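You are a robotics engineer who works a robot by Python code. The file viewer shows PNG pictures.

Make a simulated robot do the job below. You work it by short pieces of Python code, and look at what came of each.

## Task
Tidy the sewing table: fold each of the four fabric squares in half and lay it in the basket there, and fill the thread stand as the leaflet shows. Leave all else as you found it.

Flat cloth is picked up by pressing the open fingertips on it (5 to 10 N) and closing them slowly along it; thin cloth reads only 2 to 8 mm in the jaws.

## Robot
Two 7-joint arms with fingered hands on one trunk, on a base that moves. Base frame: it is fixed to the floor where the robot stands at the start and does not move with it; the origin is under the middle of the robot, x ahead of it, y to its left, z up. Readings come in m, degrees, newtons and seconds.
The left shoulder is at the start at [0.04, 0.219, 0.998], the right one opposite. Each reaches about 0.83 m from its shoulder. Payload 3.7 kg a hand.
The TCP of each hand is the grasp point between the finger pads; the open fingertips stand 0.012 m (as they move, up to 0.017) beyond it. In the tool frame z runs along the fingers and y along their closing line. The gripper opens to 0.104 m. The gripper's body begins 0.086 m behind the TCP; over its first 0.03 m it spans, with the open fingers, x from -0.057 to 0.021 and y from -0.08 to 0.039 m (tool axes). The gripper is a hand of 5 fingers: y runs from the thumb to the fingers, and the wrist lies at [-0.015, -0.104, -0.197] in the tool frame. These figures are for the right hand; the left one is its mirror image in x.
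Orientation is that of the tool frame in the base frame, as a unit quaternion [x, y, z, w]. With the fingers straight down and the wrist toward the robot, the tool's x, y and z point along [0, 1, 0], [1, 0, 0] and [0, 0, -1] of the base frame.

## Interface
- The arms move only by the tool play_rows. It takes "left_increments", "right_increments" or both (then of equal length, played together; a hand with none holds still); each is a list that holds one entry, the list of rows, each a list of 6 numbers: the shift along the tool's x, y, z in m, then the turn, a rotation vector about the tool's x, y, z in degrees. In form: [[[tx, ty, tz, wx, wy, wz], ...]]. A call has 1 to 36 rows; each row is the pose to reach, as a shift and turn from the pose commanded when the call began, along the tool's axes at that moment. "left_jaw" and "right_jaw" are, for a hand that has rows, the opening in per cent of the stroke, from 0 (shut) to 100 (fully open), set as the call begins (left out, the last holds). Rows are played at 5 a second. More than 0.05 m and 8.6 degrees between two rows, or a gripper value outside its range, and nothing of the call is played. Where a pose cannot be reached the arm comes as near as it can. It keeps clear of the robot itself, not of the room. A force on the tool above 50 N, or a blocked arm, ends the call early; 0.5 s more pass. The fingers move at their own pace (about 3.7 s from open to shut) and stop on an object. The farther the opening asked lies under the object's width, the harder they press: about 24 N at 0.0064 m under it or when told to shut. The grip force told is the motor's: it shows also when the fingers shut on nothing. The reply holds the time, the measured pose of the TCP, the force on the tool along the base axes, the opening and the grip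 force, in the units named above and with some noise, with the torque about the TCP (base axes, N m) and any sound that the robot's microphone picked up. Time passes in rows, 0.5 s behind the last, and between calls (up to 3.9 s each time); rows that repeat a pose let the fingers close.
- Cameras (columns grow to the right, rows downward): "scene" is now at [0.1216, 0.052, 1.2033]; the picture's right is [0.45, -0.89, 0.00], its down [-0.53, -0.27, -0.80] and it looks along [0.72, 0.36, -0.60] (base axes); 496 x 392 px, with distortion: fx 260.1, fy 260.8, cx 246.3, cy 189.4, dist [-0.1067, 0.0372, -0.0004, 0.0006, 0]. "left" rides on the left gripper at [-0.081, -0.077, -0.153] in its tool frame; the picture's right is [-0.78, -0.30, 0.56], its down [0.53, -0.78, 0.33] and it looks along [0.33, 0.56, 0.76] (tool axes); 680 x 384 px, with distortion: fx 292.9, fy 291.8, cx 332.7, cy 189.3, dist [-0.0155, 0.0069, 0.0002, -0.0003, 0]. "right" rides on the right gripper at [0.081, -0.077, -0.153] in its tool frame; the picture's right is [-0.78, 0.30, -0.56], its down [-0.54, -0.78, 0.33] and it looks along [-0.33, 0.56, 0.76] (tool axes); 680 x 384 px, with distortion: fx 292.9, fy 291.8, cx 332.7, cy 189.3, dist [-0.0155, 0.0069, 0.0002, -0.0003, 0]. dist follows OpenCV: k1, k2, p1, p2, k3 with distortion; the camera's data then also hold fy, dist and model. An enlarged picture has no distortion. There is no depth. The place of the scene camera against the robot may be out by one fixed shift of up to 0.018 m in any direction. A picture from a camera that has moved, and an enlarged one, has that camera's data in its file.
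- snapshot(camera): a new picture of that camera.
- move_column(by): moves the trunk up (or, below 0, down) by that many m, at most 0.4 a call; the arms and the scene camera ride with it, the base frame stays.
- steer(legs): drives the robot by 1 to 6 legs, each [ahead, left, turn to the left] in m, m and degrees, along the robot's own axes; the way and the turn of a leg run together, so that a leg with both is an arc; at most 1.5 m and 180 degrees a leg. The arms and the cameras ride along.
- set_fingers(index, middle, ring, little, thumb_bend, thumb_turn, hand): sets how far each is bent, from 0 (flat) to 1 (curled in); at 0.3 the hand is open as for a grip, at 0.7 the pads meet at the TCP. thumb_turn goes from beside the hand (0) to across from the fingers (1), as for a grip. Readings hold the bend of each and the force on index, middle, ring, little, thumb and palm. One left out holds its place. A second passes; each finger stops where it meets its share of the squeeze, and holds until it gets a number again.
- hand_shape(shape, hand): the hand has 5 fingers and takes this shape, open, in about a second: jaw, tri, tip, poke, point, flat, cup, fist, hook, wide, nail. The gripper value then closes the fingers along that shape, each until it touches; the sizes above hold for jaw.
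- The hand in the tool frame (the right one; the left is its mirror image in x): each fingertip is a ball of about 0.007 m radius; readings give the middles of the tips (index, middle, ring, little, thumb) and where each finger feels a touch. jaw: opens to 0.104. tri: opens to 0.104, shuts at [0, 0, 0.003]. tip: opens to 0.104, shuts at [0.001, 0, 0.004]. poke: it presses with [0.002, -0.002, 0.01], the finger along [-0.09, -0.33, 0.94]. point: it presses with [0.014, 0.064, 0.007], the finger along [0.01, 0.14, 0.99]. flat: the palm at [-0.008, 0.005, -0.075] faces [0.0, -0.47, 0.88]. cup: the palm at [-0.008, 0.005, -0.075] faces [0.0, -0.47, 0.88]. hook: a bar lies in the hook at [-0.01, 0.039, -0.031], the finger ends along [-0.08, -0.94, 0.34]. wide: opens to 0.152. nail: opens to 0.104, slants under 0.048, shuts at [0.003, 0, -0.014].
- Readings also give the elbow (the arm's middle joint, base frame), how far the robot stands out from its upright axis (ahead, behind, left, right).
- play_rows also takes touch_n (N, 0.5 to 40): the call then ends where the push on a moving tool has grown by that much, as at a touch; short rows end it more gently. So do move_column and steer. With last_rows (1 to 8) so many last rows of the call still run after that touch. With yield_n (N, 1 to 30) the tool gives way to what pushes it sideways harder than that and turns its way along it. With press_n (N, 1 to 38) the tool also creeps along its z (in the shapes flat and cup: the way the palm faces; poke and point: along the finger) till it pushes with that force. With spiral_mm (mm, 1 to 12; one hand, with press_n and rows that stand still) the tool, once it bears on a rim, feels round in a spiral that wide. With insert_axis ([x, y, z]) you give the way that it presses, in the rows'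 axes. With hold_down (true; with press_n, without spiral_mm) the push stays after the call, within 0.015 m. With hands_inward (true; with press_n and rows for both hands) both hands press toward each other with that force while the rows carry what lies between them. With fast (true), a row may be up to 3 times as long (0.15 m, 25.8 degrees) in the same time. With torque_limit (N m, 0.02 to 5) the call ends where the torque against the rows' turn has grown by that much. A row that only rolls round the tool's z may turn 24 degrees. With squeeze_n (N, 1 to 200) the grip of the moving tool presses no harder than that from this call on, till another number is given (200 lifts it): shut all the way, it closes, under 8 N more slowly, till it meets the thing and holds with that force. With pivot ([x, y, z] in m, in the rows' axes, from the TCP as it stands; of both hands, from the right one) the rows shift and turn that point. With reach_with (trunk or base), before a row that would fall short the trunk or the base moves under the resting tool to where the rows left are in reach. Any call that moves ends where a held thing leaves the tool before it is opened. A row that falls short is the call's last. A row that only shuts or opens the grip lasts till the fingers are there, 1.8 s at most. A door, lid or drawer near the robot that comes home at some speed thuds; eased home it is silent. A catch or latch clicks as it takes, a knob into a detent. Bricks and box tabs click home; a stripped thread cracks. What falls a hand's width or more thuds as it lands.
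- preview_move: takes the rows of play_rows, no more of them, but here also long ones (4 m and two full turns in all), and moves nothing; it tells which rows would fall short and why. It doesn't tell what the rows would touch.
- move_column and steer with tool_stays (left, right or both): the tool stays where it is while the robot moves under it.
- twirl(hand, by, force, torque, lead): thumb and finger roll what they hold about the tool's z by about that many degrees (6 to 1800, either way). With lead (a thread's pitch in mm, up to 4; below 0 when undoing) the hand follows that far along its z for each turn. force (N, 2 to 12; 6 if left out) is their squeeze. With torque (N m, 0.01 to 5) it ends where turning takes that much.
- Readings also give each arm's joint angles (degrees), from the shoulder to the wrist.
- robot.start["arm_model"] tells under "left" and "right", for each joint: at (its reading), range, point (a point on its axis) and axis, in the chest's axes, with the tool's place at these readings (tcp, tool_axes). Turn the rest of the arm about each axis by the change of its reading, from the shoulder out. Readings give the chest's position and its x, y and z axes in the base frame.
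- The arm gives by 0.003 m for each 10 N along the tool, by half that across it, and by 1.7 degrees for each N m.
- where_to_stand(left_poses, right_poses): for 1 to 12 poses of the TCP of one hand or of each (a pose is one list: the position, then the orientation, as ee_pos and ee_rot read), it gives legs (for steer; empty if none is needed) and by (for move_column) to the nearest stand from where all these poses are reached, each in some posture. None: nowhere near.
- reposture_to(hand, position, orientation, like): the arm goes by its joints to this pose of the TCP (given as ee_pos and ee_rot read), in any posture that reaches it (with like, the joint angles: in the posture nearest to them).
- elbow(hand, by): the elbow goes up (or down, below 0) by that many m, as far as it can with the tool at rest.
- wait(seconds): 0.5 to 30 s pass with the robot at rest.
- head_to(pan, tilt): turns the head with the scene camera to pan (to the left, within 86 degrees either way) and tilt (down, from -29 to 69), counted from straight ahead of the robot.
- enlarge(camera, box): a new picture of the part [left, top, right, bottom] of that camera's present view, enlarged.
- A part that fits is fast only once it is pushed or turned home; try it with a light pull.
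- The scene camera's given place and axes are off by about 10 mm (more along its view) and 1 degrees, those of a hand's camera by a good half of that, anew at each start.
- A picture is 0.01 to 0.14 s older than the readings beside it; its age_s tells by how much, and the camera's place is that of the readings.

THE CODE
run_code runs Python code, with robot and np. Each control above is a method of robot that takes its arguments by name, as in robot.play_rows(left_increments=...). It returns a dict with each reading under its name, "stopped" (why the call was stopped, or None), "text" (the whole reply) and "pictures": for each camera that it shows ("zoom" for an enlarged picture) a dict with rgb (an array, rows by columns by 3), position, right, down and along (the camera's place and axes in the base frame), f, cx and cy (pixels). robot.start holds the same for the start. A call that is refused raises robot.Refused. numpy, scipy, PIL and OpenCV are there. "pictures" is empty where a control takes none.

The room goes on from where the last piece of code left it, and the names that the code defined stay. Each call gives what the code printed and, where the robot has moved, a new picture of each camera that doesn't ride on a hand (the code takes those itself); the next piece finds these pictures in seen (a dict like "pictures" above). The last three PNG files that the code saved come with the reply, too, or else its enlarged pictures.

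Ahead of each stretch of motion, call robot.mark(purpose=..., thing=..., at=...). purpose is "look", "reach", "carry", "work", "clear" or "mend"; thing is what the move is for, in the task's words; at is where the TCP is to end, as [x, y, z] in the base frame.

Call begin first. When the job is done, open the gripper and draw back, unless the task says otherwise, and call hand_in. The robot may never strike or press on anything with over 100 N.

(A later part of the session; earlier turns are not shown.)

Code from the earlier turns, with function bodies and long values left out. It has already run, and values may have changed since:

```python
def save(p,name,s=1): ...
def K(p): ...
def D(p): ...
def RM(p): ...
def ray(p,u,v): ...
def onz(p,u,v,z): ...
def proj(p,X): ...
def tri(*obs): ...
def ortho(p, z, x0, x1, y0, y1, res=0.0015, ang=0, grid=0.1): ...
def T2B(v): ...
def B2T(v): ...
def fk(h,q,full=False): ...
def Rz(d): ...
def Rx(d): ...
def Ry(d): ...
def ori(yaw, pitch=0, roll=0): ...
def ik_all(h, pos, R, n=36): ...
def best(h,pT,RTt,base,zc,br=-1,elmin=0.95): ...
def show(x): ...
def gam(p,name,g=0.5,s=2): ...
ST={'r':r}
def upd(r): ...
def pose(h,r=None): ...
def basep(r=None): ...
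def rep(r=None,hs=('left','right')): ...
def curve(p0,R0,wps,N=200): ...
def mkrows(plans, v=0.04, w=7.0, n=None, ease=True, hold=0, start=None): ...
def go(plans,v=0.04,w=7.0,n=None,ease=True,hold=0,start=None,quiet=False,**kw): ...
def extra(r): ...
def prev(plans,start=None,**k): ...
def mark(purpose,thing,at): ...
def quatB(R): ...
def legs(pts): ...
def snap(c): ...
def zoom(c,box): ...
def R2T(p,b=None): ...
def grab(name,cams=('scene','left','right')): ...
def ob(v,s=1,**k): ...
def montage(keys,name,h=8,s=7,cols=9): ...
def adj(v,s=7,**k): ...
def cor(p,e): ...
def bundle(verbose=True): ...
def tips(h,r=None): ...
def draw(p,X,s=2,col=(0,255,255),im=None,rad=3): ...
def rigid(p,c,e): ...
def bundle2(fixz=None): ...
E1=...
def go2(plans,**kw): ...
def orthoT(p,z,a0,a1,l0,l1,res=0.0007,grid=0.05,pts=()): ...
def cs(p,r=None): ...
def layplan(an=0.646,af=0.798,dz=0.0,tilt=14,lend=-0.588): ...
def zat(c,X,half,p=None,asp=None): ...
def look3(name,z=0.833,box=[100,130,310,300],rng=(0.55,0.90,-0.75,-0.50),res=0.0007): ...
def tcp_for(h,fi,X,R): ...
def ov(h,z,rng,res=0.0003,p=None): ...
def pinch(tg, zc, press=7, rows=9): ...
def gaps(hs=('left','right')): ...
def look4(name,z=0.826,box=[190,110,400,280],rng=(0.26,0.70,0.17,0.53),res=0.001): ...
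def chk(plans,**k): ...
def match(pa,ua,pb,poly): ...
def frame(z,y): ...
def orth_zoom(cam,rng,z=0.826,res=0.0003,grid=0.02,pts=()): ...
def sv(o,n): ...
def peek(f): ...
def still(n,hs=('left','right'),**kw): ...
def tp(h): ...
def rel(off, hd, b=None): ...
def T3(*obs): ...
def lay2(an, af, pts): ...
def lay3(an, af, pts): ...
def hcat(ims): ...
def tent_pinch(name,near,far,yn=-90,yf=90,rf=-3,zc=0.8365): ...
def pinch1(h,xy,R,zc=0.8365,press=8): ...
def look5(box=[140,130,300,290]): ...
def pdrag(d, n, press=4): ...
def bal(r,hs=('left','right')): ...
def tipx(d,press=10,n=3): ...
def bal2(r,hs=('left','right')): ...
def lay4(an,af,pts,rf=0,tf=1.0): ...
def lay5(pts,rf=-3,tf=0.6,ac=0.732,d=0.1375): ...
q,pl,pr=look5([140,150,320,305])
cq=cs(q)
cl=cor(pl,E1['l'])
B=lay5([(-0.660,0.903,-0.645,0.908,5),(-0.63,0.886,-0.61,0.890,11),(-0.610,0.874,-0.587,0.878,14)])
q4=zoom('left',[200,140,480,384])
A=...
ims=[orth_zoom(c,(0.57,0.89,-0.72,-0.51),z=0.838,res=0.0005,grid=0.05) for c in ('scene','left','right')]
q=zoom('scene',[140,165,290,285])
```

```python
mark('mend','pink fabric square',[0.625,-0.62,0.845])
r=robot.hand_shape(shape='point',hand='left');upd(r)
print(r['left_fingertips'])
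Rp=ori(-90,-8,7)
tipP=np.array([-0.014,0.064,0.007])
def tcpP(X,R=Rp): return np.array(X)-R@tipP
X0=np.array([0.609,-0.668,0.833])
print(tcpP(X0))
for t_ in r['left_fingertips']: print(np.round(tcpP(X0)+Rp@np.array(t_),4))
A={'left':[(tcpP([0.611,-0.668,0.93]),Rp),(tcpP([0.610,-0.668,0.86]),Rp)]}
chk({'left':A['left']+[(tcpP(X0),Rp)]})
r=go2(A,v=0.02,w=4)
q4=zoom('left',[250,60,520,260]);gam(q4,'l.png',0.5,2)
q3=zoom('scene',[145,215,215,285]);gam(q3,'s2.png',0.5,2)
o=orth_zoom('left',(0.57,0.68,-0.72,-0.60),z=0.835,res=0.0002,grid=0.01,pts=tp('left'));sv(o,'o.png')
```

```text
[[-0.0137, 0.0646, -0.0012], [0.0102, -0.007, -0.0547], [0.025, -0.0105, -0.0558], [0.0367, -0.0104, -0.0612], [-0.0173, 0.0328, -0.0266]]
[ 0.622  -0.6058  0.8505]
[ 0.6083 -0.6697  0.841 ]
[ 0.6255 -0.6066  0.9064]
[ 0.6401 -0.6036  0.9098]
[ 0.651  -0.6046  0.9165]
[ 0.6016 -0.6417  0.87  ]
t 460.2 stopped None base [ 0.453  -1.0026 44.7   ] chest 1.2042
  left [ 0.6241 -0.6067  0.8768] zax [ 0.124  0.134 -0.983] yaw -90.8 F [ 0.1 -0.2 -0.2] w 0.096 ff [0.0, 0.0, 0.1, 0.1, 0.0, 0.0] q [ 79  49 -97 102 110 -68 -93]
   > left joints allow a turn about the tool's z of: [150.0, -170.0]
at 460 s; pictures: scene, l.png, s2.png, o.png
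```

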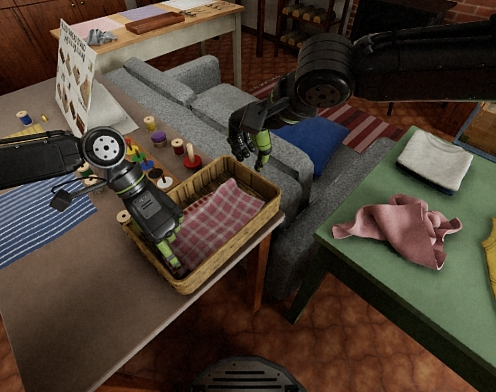

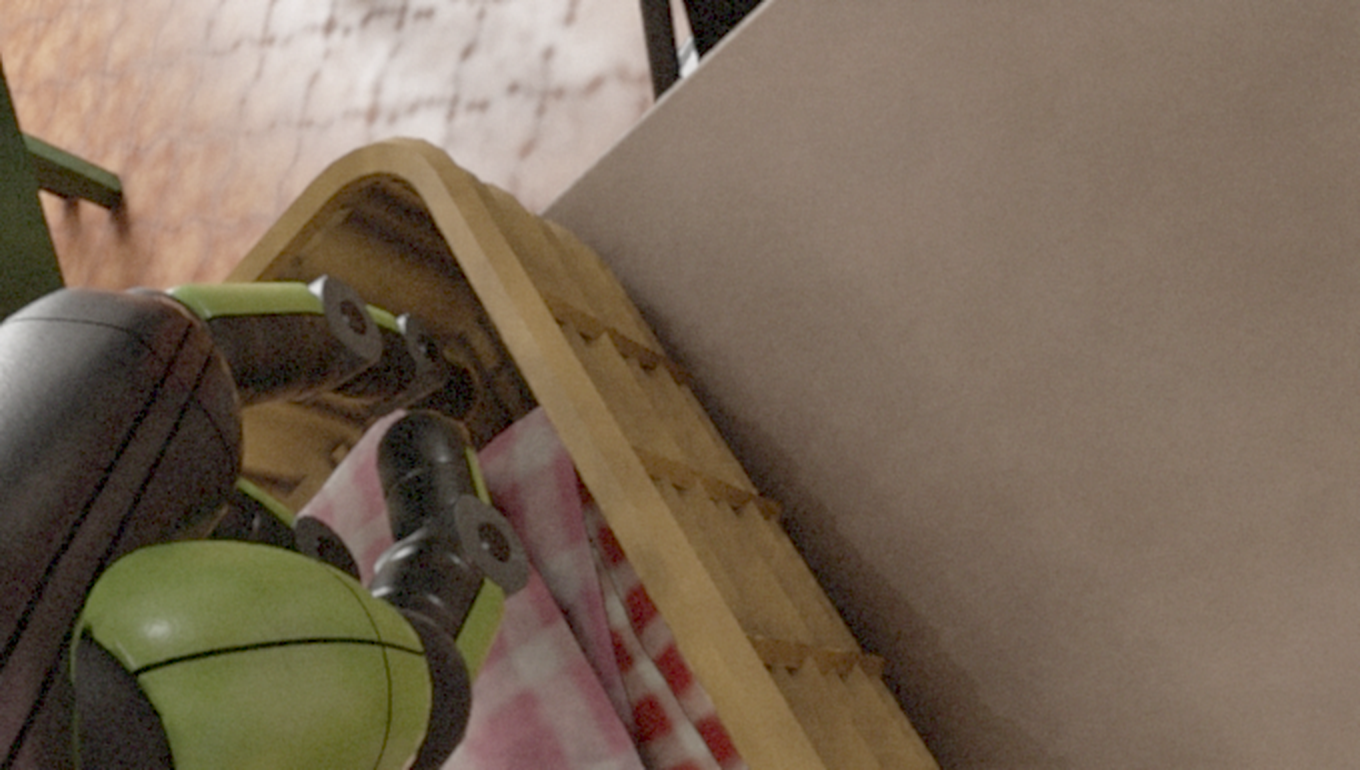

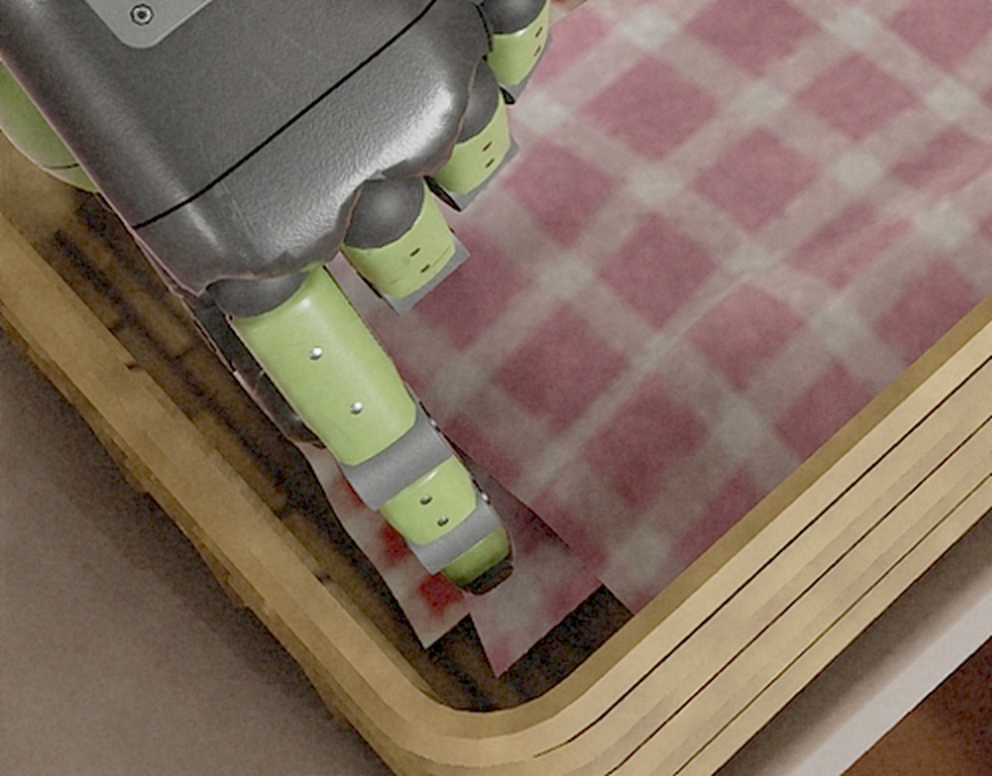

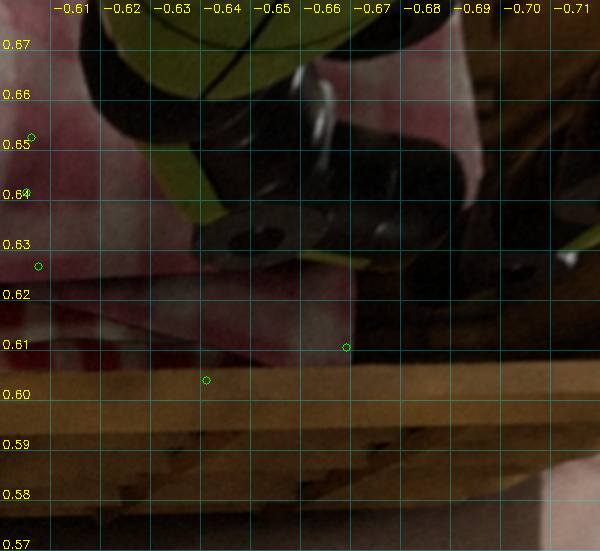

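```python
r=go2({'left':[(tcpP([0.611,-0.6645,0.845]),Rp),(tcpP([0.611,-0.6645,0.828]),Rp)]},v=0.004,ease=False,touch_n=2)
print(np.round(B2T(tips('left')[0]),4))
q3=zoom('scene',[145,215,215,285]);gam(q3,'s1.png',0.5,2)
```

```text
t 462.8 stopped stopped in row 9 (left hand): the force on the tool changed by as much as was asked; the commanded pose now lies on the row's line, as far along as the tool got base [ 0.453  -1.0026 44.7   ] chest 1.2042
  left [ 0.625  -0.603   0.8464] zax [ 0.118  0.135 -0.984] yaw -90.8 F [0.2 0.  1.4] w 0.096 ff [0.1, 0.0, 0.0, 0.0, 0.1, 0.0] q [ 76  47 -98  98 108 -66 -95]
   > left joints allow a turn about the tool's z of: [150.0, -180.0]
   > stopped in row 9 (left hand): the force on the tool changed by as much as was asked; the commanded pose now lies on the row's line, as far along as the tool got
[ 0.6116 -0.6656  0.8361]
at 463 s; pictures: scene, s1.png
```

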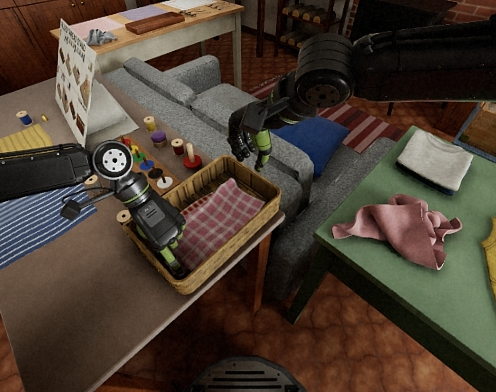

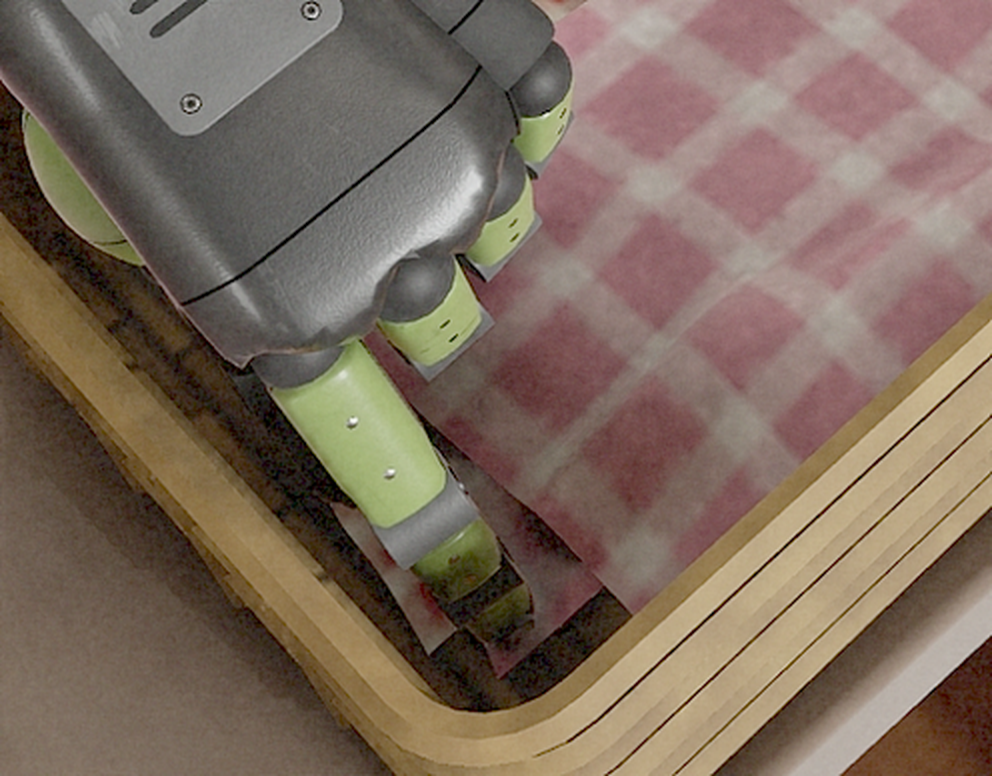

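```python
r=pdrag({'left':(0.008,-0.0205)},6,press=2)
print(np.round(B2T(tips('left')[0]),4))
p,R=pose('left')
r=go2({'left':[(p+np.array([0.002,0.002,0.03]),Rp),(np.array([0.645,-0.66,1.0]),ori(-90))]},v=0.025,w=4)
ims=[orth_zoom(c,(0.57,0.89,-0.72,-0.51),z=0.836,res=0.0005,grid=0.05) for c in ('scene','left','right')]
sv(hcat(ims),'o.png')
q=zoom('scene',[140,165,290,285]);gam(q,'s2.png',0.55,2)
```

```text
t 464.9 stopped None base [ 0.453  -1.0026 44.7   ] chest 1.2042
  left [ 0.6327 -0.6233  0.8463] zax [ 0.118  0.135 -0.984] yaw -90.8 F [ 0.3 -0.   0.7] w 0.096 ff [0.1, 0.1, 0.0, 0.0, 0.0, 0.0] q [ 75  46 -98 100 106 -65 -91]
[ 0.6192 -0.6859  0.836 ]
t 467.1 stopped None base [ 0.453  -1.0026 44.7   ] chest 1.2024
  left [ 0.6448 -0.6608  0.9997] zax [ 0.003  0.005 -1.   ] yaw -90.0 F [ 0.4  0.  -0.2] w 0.096 ff [0.1, 0.0, 0.0, 0.1, 0.1, 0.0] q [ 89  42 -89 102 125 -81 -78]
   > left joints allow a turn about the tool's z of: [120.0, -210.0]
at 467 s; pictures: scene, o.png, s2.png
```

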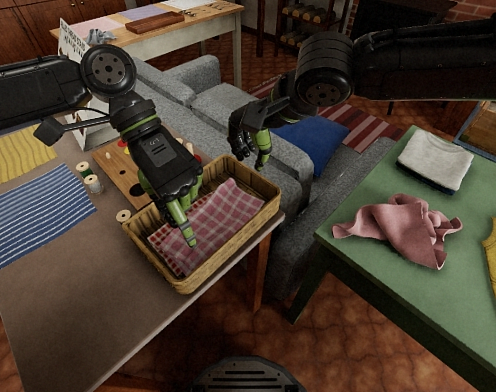

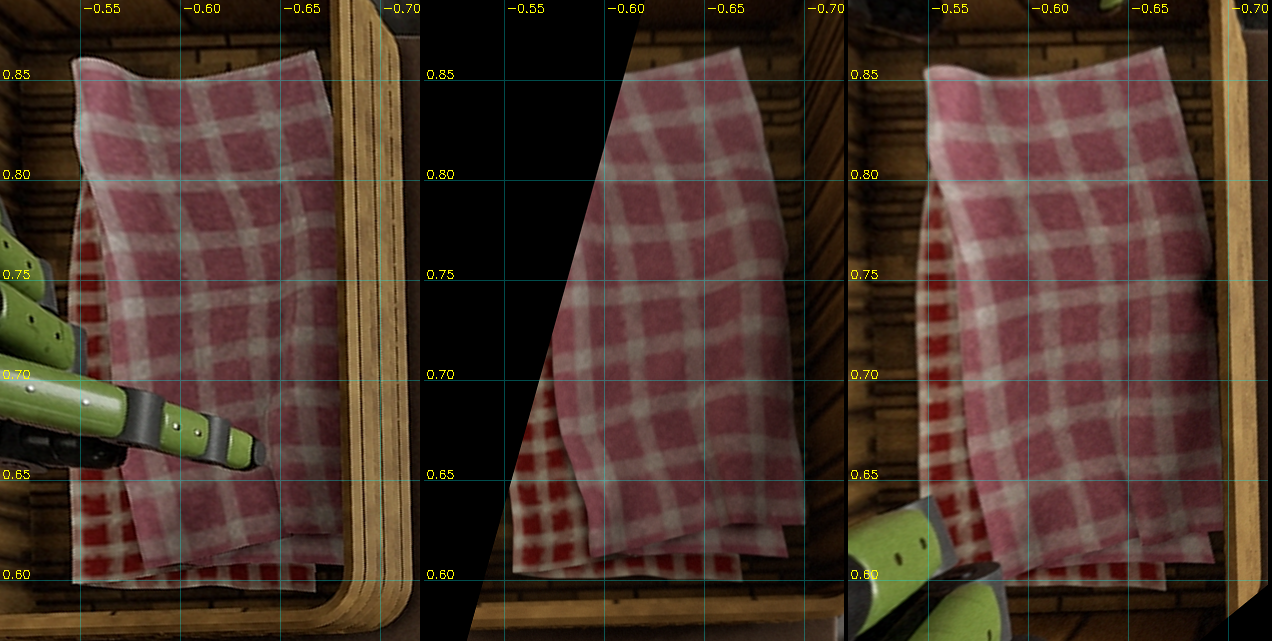

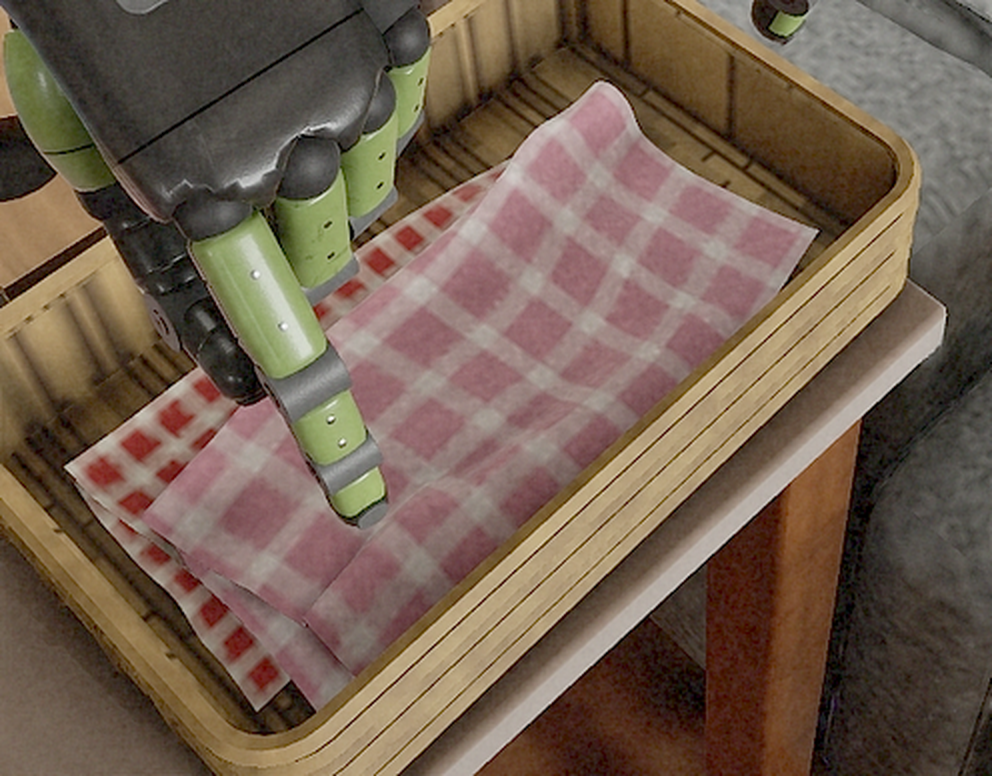

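```python
G1=grab('afterpink')
qA=zoom('scene',[60,140,160,235]);gam(qA,'sA.png',0.6,2)
mark('reach','blue fabric square',[0.34,-0.254,0.90])
r=robot.hand_shape(shape='jaw',hand='left');upd(r)
r=robot.steer(legs=legs([(0.17,-1.02,45),(-0.03,-0.80,45),(-0.02,-0.55,45)]));upd(r);CMD={};rep(r)
o1=orth_zoom('scene',(0.27,0.63,-0.42,-0.09),res=0.0004,grid=0.05);sv(o1,'o1.png')
qB=zoom('scene',[230,90,350,190]);gam(qB,'sB.png',0.6,2)
```

```text
t 474.0 stopped None base [-0.0191 -0.5618 45.4   ] chest 1.2026
  left [ 0.1634 -0.2143  0.9994] zax [ 0.003  0.005 -1.   ] yaw -89.5 F [ 0.3 -0.1 -0.4] w 0.0964 ff [0.0, 0.0, 0.1, 0.0, 0.0, 0.0] q [ 89  42 -89 102 125 -81 -78]
  right [ 0.3241 -0.2222  1.0195] zax [-0.002 -0.004 -1.   ] yaw 90.6 F [-0.7  0.2  0.4] w 0.0236 ff [0.0, 0.0, 0.1, 0.0, 0.1, 0.1] q [ 107   30 -108  107   78  -46   40]
at 475 s; pictures: scene, sA.png, o1.png, sB.png
```

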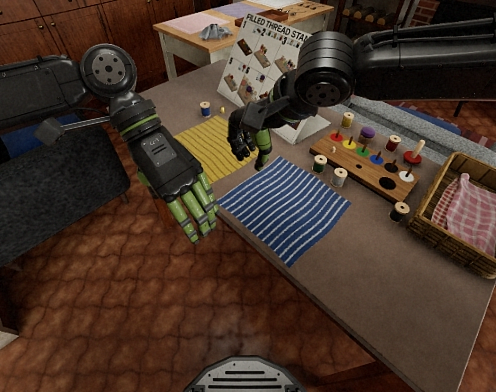

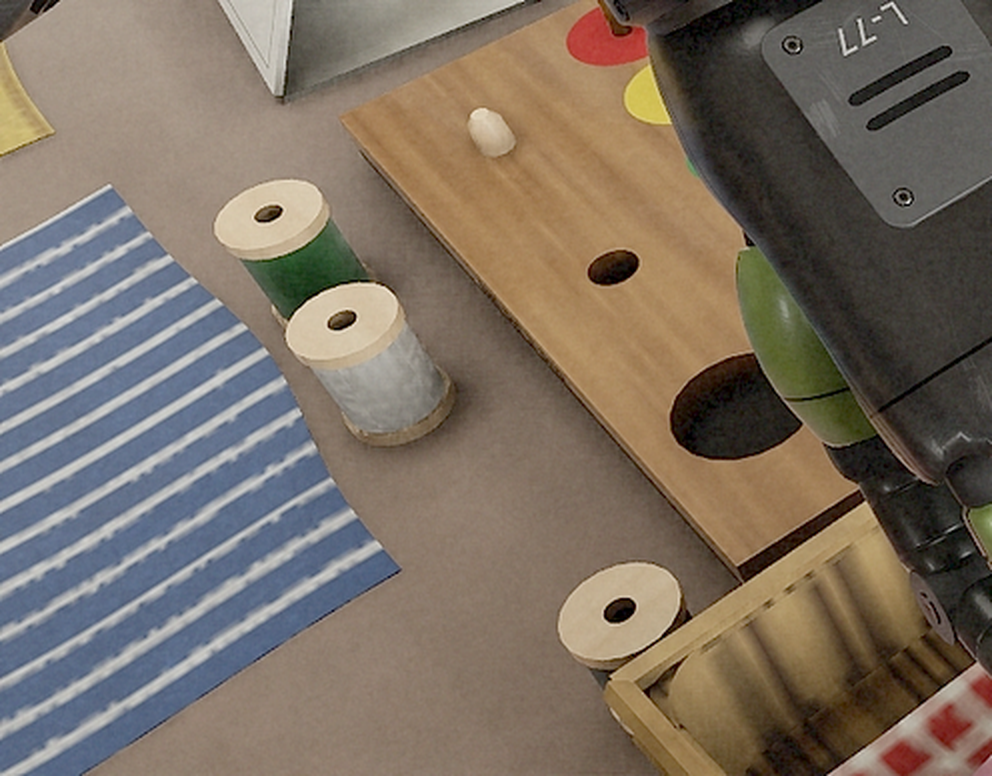

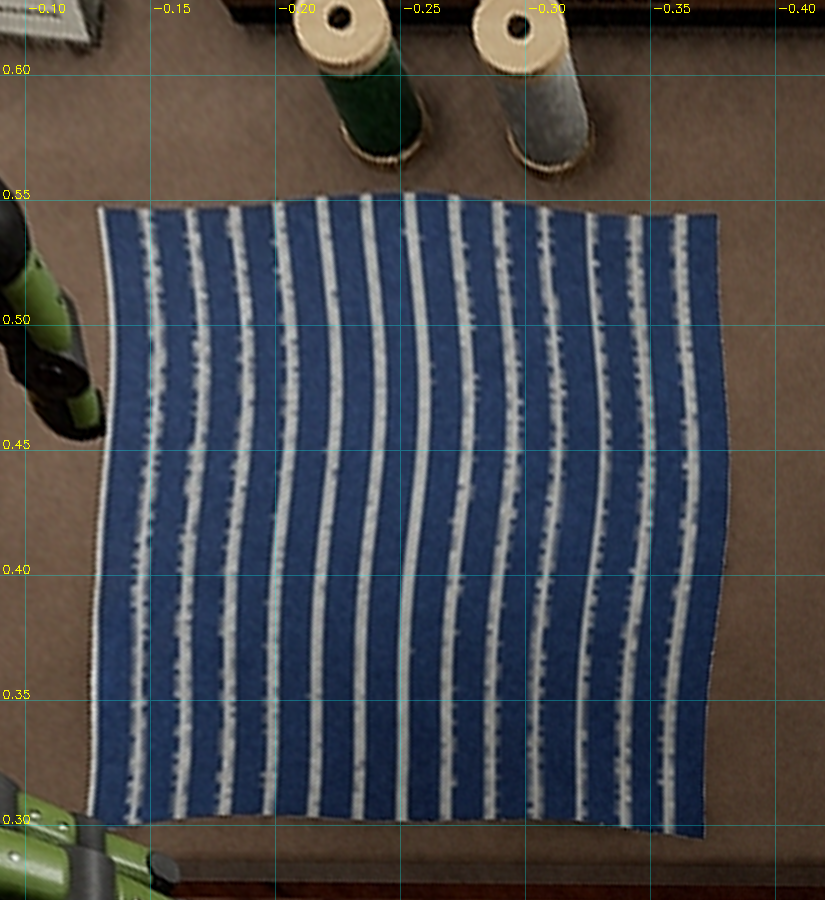

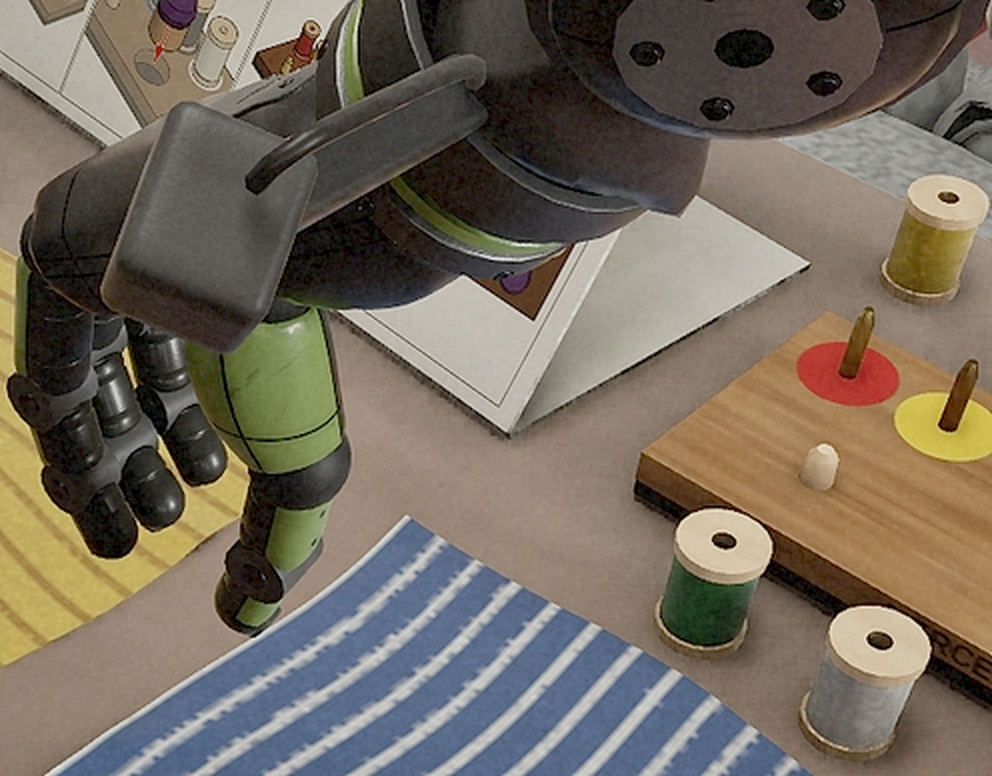

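```python
RN=ori(-90,0.5);RF=ori(93,0.8,0)
A={'left':[(np.array([0.30,-0.245,0.92]),RN),(np.array([0.343,-0.250,0.88]),RN),(np.array([0.343,-0.250,0.855]),RN)],
   'right':[(np.array([0.46,-0.25,0.93]),ori(92)),(np.array([0.501,-0.257,0.885]),RF),(np.array([0.501,-0.257,0.857]),RF)]}
chk({h:A[h]+[(A[h][-1][0]-np.array([0,0,0.021]),A[h][-1][1])] for h in A})
r=go2(A,v=0.025,w=4,left_jaw=34,right_jaw=34,hold=2)
o2=orth_zoom('right',(0.42,0.60,-0.38,-0.12),res=0.0003,grid=0.05,pts=tp('right'));sv(o2,'o2.png')
o3=orth_zoom('left',(0.27,0.42,-0.39,-0.13),res=0.0003,grid=0.05,pts=tp('left'));sv(o3,'o3.png')
for h in ('left','right'):
    print(h,np.round([B2T(x) for x in tips(h)],4).tolist())
```

```text
t 481.5 stopped None base [-0.0191 -0.5619 45.4   ] chest 1.202
  left [ 0.3431 -0.2497  0.8558] zax [-0.001 -0.006 -1.   ] yaw -89.8 F [ 0.2  0.3 -0.5] w 0.0352 ff [0.0, 0.0, 0.0, 0.0, 0.1, 0.0] q [ 75   3 -93  49 119 -79 -96]
  right [ 0.5012 -0.2573  0.8572] zax [-0.     0.013 -1.   ] yaw 93.0 F [-0.3  0.1  0.2] w 0.036 ff [0.1, 0.1, 0.1, 0.0, 0.0, 0.0] q [  84   39 -108   78   99  -30  -14]
   > left joints allow a turn about the tool's z of: [30.0, -60.0]
   > right joints allow a turn about the tool's z of: [0.0, -60.0]
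left [[0.3373, -0.2735, 0.8519], [0.3539, -0.2751, 0.8519], [0.3693, -0.276, 0.8546], [0.3861, -0.2771, 0.8678], [0.3432, -0.2249, 0.853]]
right [[0.4939, -0.2329, 0.8535], [0.5114, -0.2317, 0.854], [0.5269, -0.2305, 0.8584], [0.5428, -0.2284, 0.8701], [0.5031, -0.2837, 0.8538]]
at 481 s; pictures: scene, o2.png, o3.png
```

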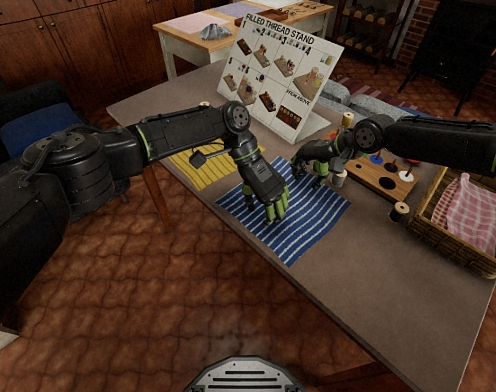

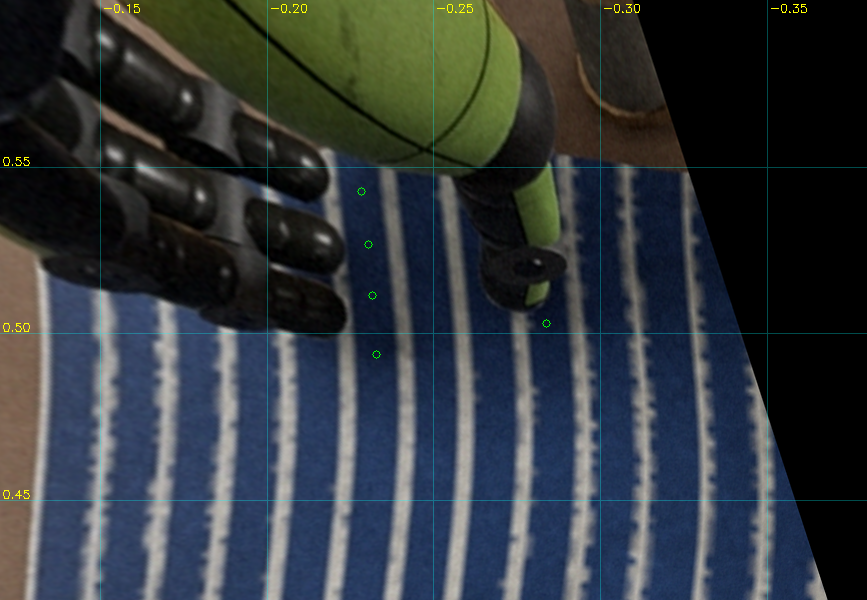

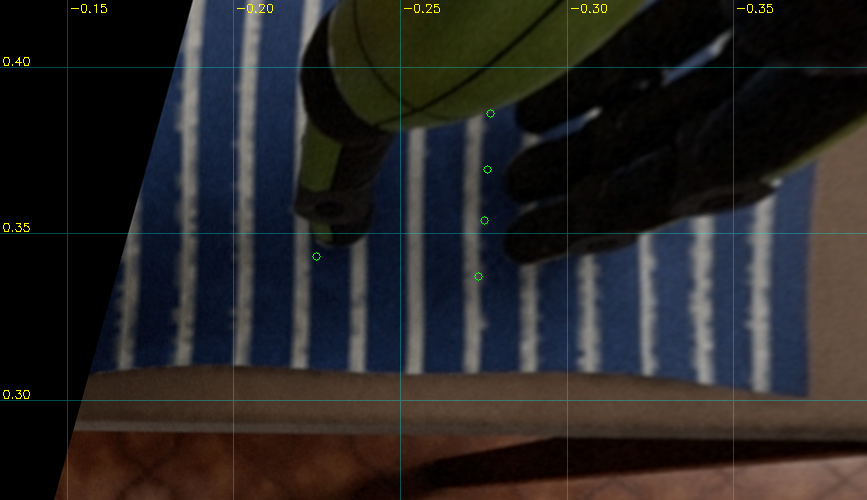

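```python
mark('work','blue fabric square',[0.346,-0.2527,0.836])
M0={h:np.array(ST['r'][h+'_moment']) for h in ('left','right')}
PN=(0.346,-0.2528);PF=(0.502,-0.2562)
r=go2({'left':[(np.array([*PN,0.846]),RN),(np.array([*PN,0.8375]),RN)],'right':[(np.array([*PF,0.846]),RF),(np.array([*PF,0.8375]),RF)]},v=0.004,w=3,ease=False,touch_n=3,quiet=True)
r=still(5,press_n=7);rep(r);bal2(r)
o2=orth_zoom('right',(0.42,0.60,-0.38,-0.12),res=0.0003,grid=0.05,pts=tp('right'));sv(o2,'o2.png')
o3=orth_zoom('left',(0.27,0.42,-0.39,-0.13),res=0.0003,grid=0.05,pts=tp('left'));sv(o3,'o3.png')
```

```text
t 484.1 stopped None base [-0.0191 -0.5619 45.4   ] chest 1.2021
  left [ 0.3469 -0.2532  0.8367] zax [-0.001 -0.002 -1.   ] yaw -89.8 F [-0.6  0.7  7.5] w 0.0364 ff [0.0, 0.1, 0.0, 0.0, 0.8, 0.0] q [ 73   1 -93  44 118 -79 -99]
  right [ 0.502  -0.2552  0.8359] zax [-0.     0.013 -1.   ] yaw 93.0 F [-0.5 -1.   8.1] w 0.0356 ff [0.0, 0.0, 0.1, 0.1, 1.0, 0.1] q [  80   38 -107   75   99  -29  -17]
left N 7.5 load centre y -0.0317 x -0.0024 [[-0.0059, 0.0237, 0.0041], [0.0107, 0.0254, 0.004], [0.0261, 0.0264, 0.0013], [0.0429, 0.0276, -0.0119], [-0.0012, -0.026, 0.0029]]
right N 8.1 load centre y -0.0274 x 0.0006 [[0.006, 0.0247, 0.004], [-0.0115, 0.025, 0.0035], [-0.027, 0.0255, -0.0009], [-0.043, 0.0269, -0.0125], [-0.0005, -0.0265, 0.003]]
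at 484 s; pictures: scene, o2.png, o3.png
```

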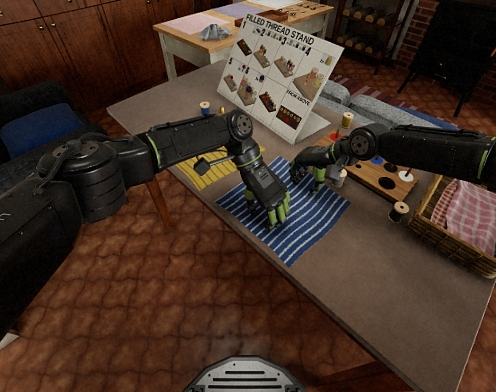

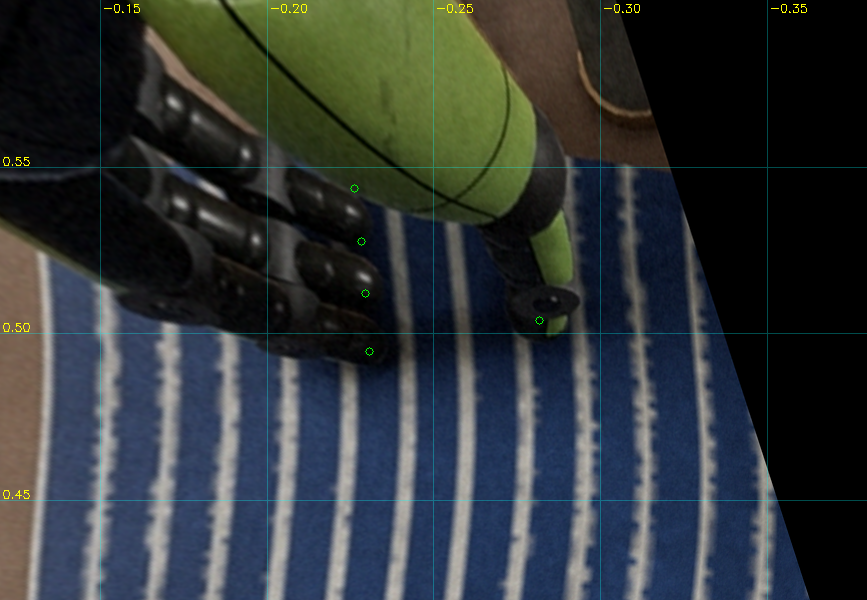

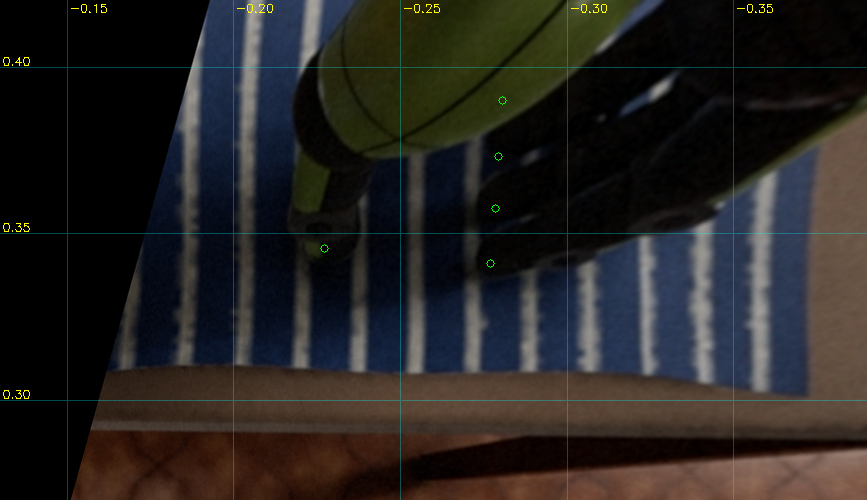

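```python
r=tipx({'left':-0.9,'right':-0.9},press=7);bal2(r)
```

```text
left N 7.9 load centre y -0.0132 x -0.0036 [[-0.0059, 0.0237, 0.0041], [0.0107, 0.0254, 0.004], [0.0261, 0.0264, 0.0013], [0.0429, 0.0276, -0.0119], [0.0, -0.0261, 0.0028]]
right N 6.7 load centre y 0.0106 x -0.0181 [[0.0061, 0.0257, 0.0042], [-0.0115, 0.025, 0.0035], [-0.027, 0.0255, -0.0009], [-0.043, 0.0269, -0.0125], [-0.0005, -0.0265, 0.003]]
at 485 s; pictures: scene
```

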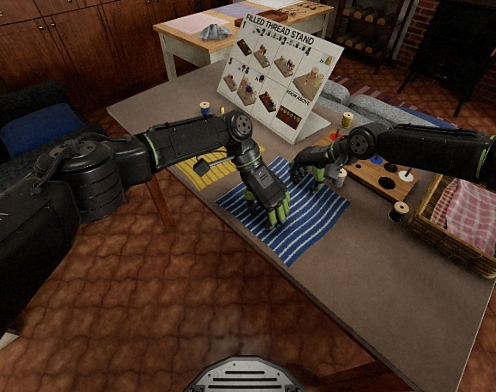

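```python
kw={'left_increments':[[[0,0,0,0,0,0]]*5],'right_increments':[[[0,0,0,-0.45,0,0]]*5]}
r=robot.play_rows(**kw,press_n=7,left_jaw=20,right_jaw=20);upd(r);CMD={};rep(r);bal2(r)
o2=orth_zoom('right',(0.42,0.60,-0.38,-0.12),res=0.0003,grid=0.05,pts=tp('right'));sv(o2,'o2.png')
o3=orth_zoom('left',(0.27,0.42,-0.39,-0.13),res=0.0003,grid=0.05,pts=tp('left'));sv(o3,'o3.png')
o1=orth_zoom('scene',(0.27,0.59,-0.40,-0.11),res=0.0004,grid=0.05,pts=tp('left')+tp('right'));sv(o1,'o1.png')
```

```text
t 486.7 stopped None base [-0.0191 -0.5619 45.4   ] chest 1.2021
  left [ 0.347  -0.2547  0.8354] zax [-0.     0.004 -1.   ] yaw -90.2 F [ 0.1 -1.3  8.4] w 0.0132 ff [0.1, 0.0, 0.0, 0.0, 0.1, 0.1] q [ 73   1 -93  44 118 -79 -99]
  right [ 0.5017 -0.2542  0.8342] zax [ 0.001  0.017 -1.   ] yaw 92.9 F [-0.7  0.9  6.4] w 0.0128 ff [0.1, 0.0, 0.0, 0.0, 0.0, 0.0] q [  80   38 -107   75   99  -29  -17]
left N 8.4 load centre y 0.0082 x -0.0087 [[-0.0058, 0.0098, 0.0028], [0.0102, 0.0118, 0.0036], [0.0264, 0.0105, 0.0003], [0.0426, 0.011, -0.0122], [-0.0014, -0.007, 0.0011]]
right N 6.4 load centre y 0.0105 x -0.0099 [[0.0063, 0.0094, 0.0033], [-0.011, 0.0118, 0.0025], [-0.0272, 0.0092, 0.0018], [-0.0422, 0.0096, -0.0121], [-0.0003, -0.0083, 0.0006]]
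at 488 s; pictures: scene, o2.png, o3.png, o1.png
```

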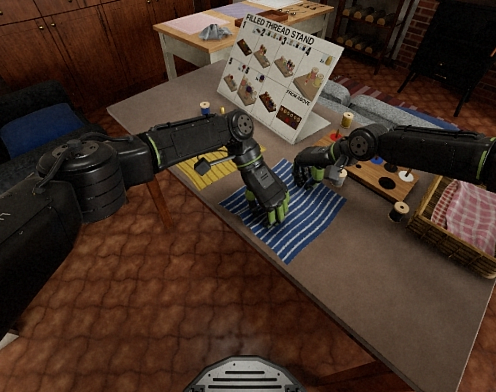

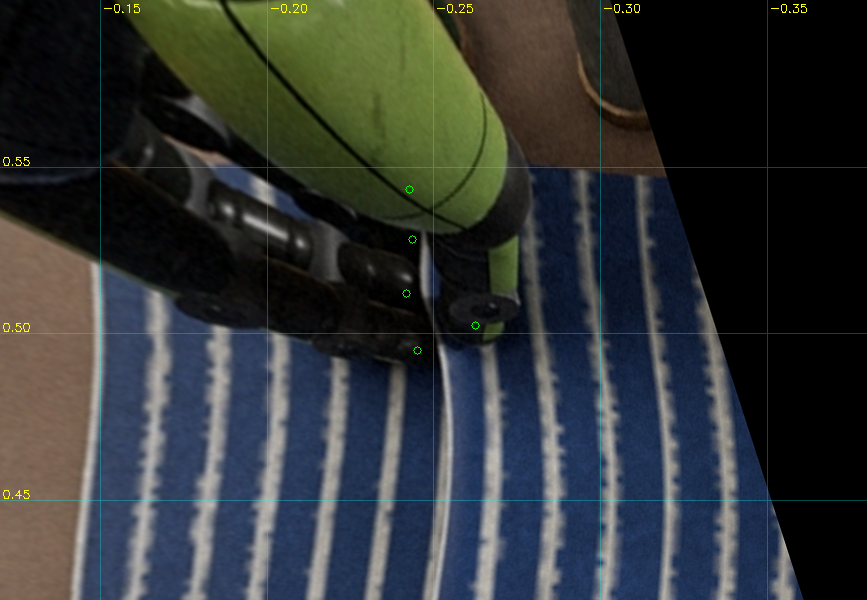

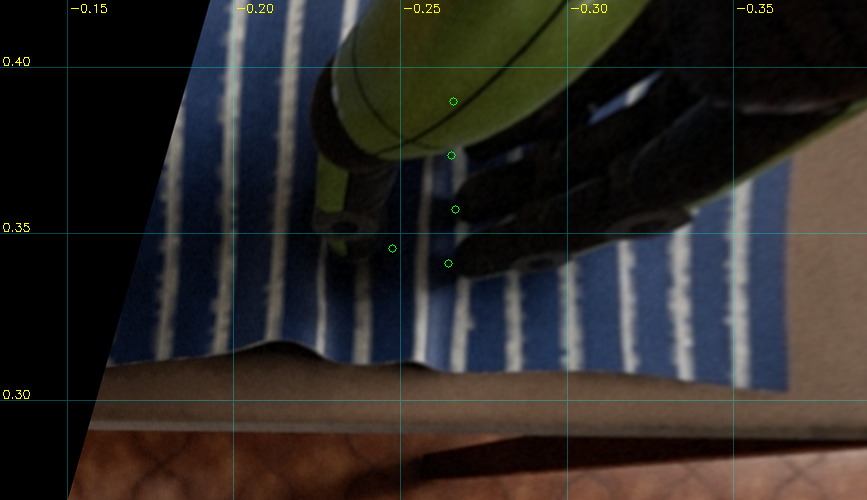

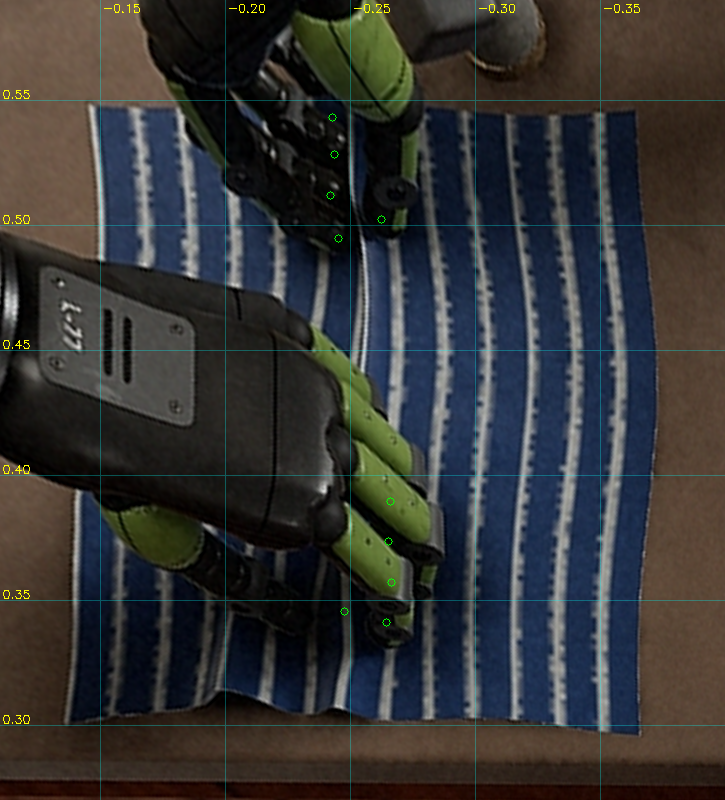

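```python
r=still(7,press_n=7,left_jaw=0,right_jaw=0);rep(r);bal2(r);gaps()
o2=orth_zoom('right',(0.42,0.60,-0.38,-0.12),res=0.0003,grid=0.05,pts=tp('right'));sv(o2,'o2.png')
o3=orth_zoom('left',(0.27,0.42,-0.39,-0.13),res=0.0003,grid=0.05,pts=tp('left'));sv(o3,'o3.png')
o1=orth_zoom('scene',(0.27,0.59,-0.40,-0.11),res=0.0004,grid=0.05,pts=tp('left')+tp('right'));sv(o1,'o1.png')
```

```text
t 494.2 stopped None base [-0.0191 -0.5619 45.4   ] chest 1.202
  left [ 0.3463 -0.254   0.8368] zax [-0.003  0.004 -1.   ] yaw -90.2 F [0.  0.  6.7] w 0.0212 ff [0.1, 0.1, 0.1, 0.0, 0.1, 0.0] q [ 73   1 -93  45 118 -79 -98]
  right [ 0.5025 -0.2546  0.8351] zax [-0.001  0.018 -1.   ] yaw 92.9 F [0.1 1.5 6.6] w 0.0 ff [1.9, 0.0, 0.0, 0.0, 0.0, 0.1] q [  80   38 -107   75   99  -29  -17]
left N 6.7 load centre y 0.0136 x -0.0102 [[-0.0067, 0.0173, 0.0035], [0.0114, 0.0182, 0.0037], [0.026, 0.0184, 0.0002], [0.0428, 0.0204, -0.0114], [0.0007, -0.018, 0.0034]]
right N 6.6 load centre y -0.0004 x -0.0023 [[0.0131, 0.0029, 0.0043], [-0.0112, 0.0041, 0.0021], [-0.0272, -0.0003, 0.0018], [-0.0432, 0.0027, -0.0116], [0.0018, -0.001, 0.001]]
left gaps [0.0361 0.0377] [[-0.0067, 0.0173, 0.0035], [0.0114, 0.0182, 0.0037], [0.0007, -0.018, 0.0034]] [0.1, 0.1, 0.1, 0.0, 0.1, 0.0]
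right gaps [0.0124 0.014 ] [[0.0131, 0.0029, 0.0043], [-0.0112, 0.0041, 0.0021], [0.0018, -0.001, 0.001]] [1.9, 0.0, 0.0, 0.0, 0.0, 0.1]
at 494 s; pictures: scene, o2.png, o3.png, o1.png
```

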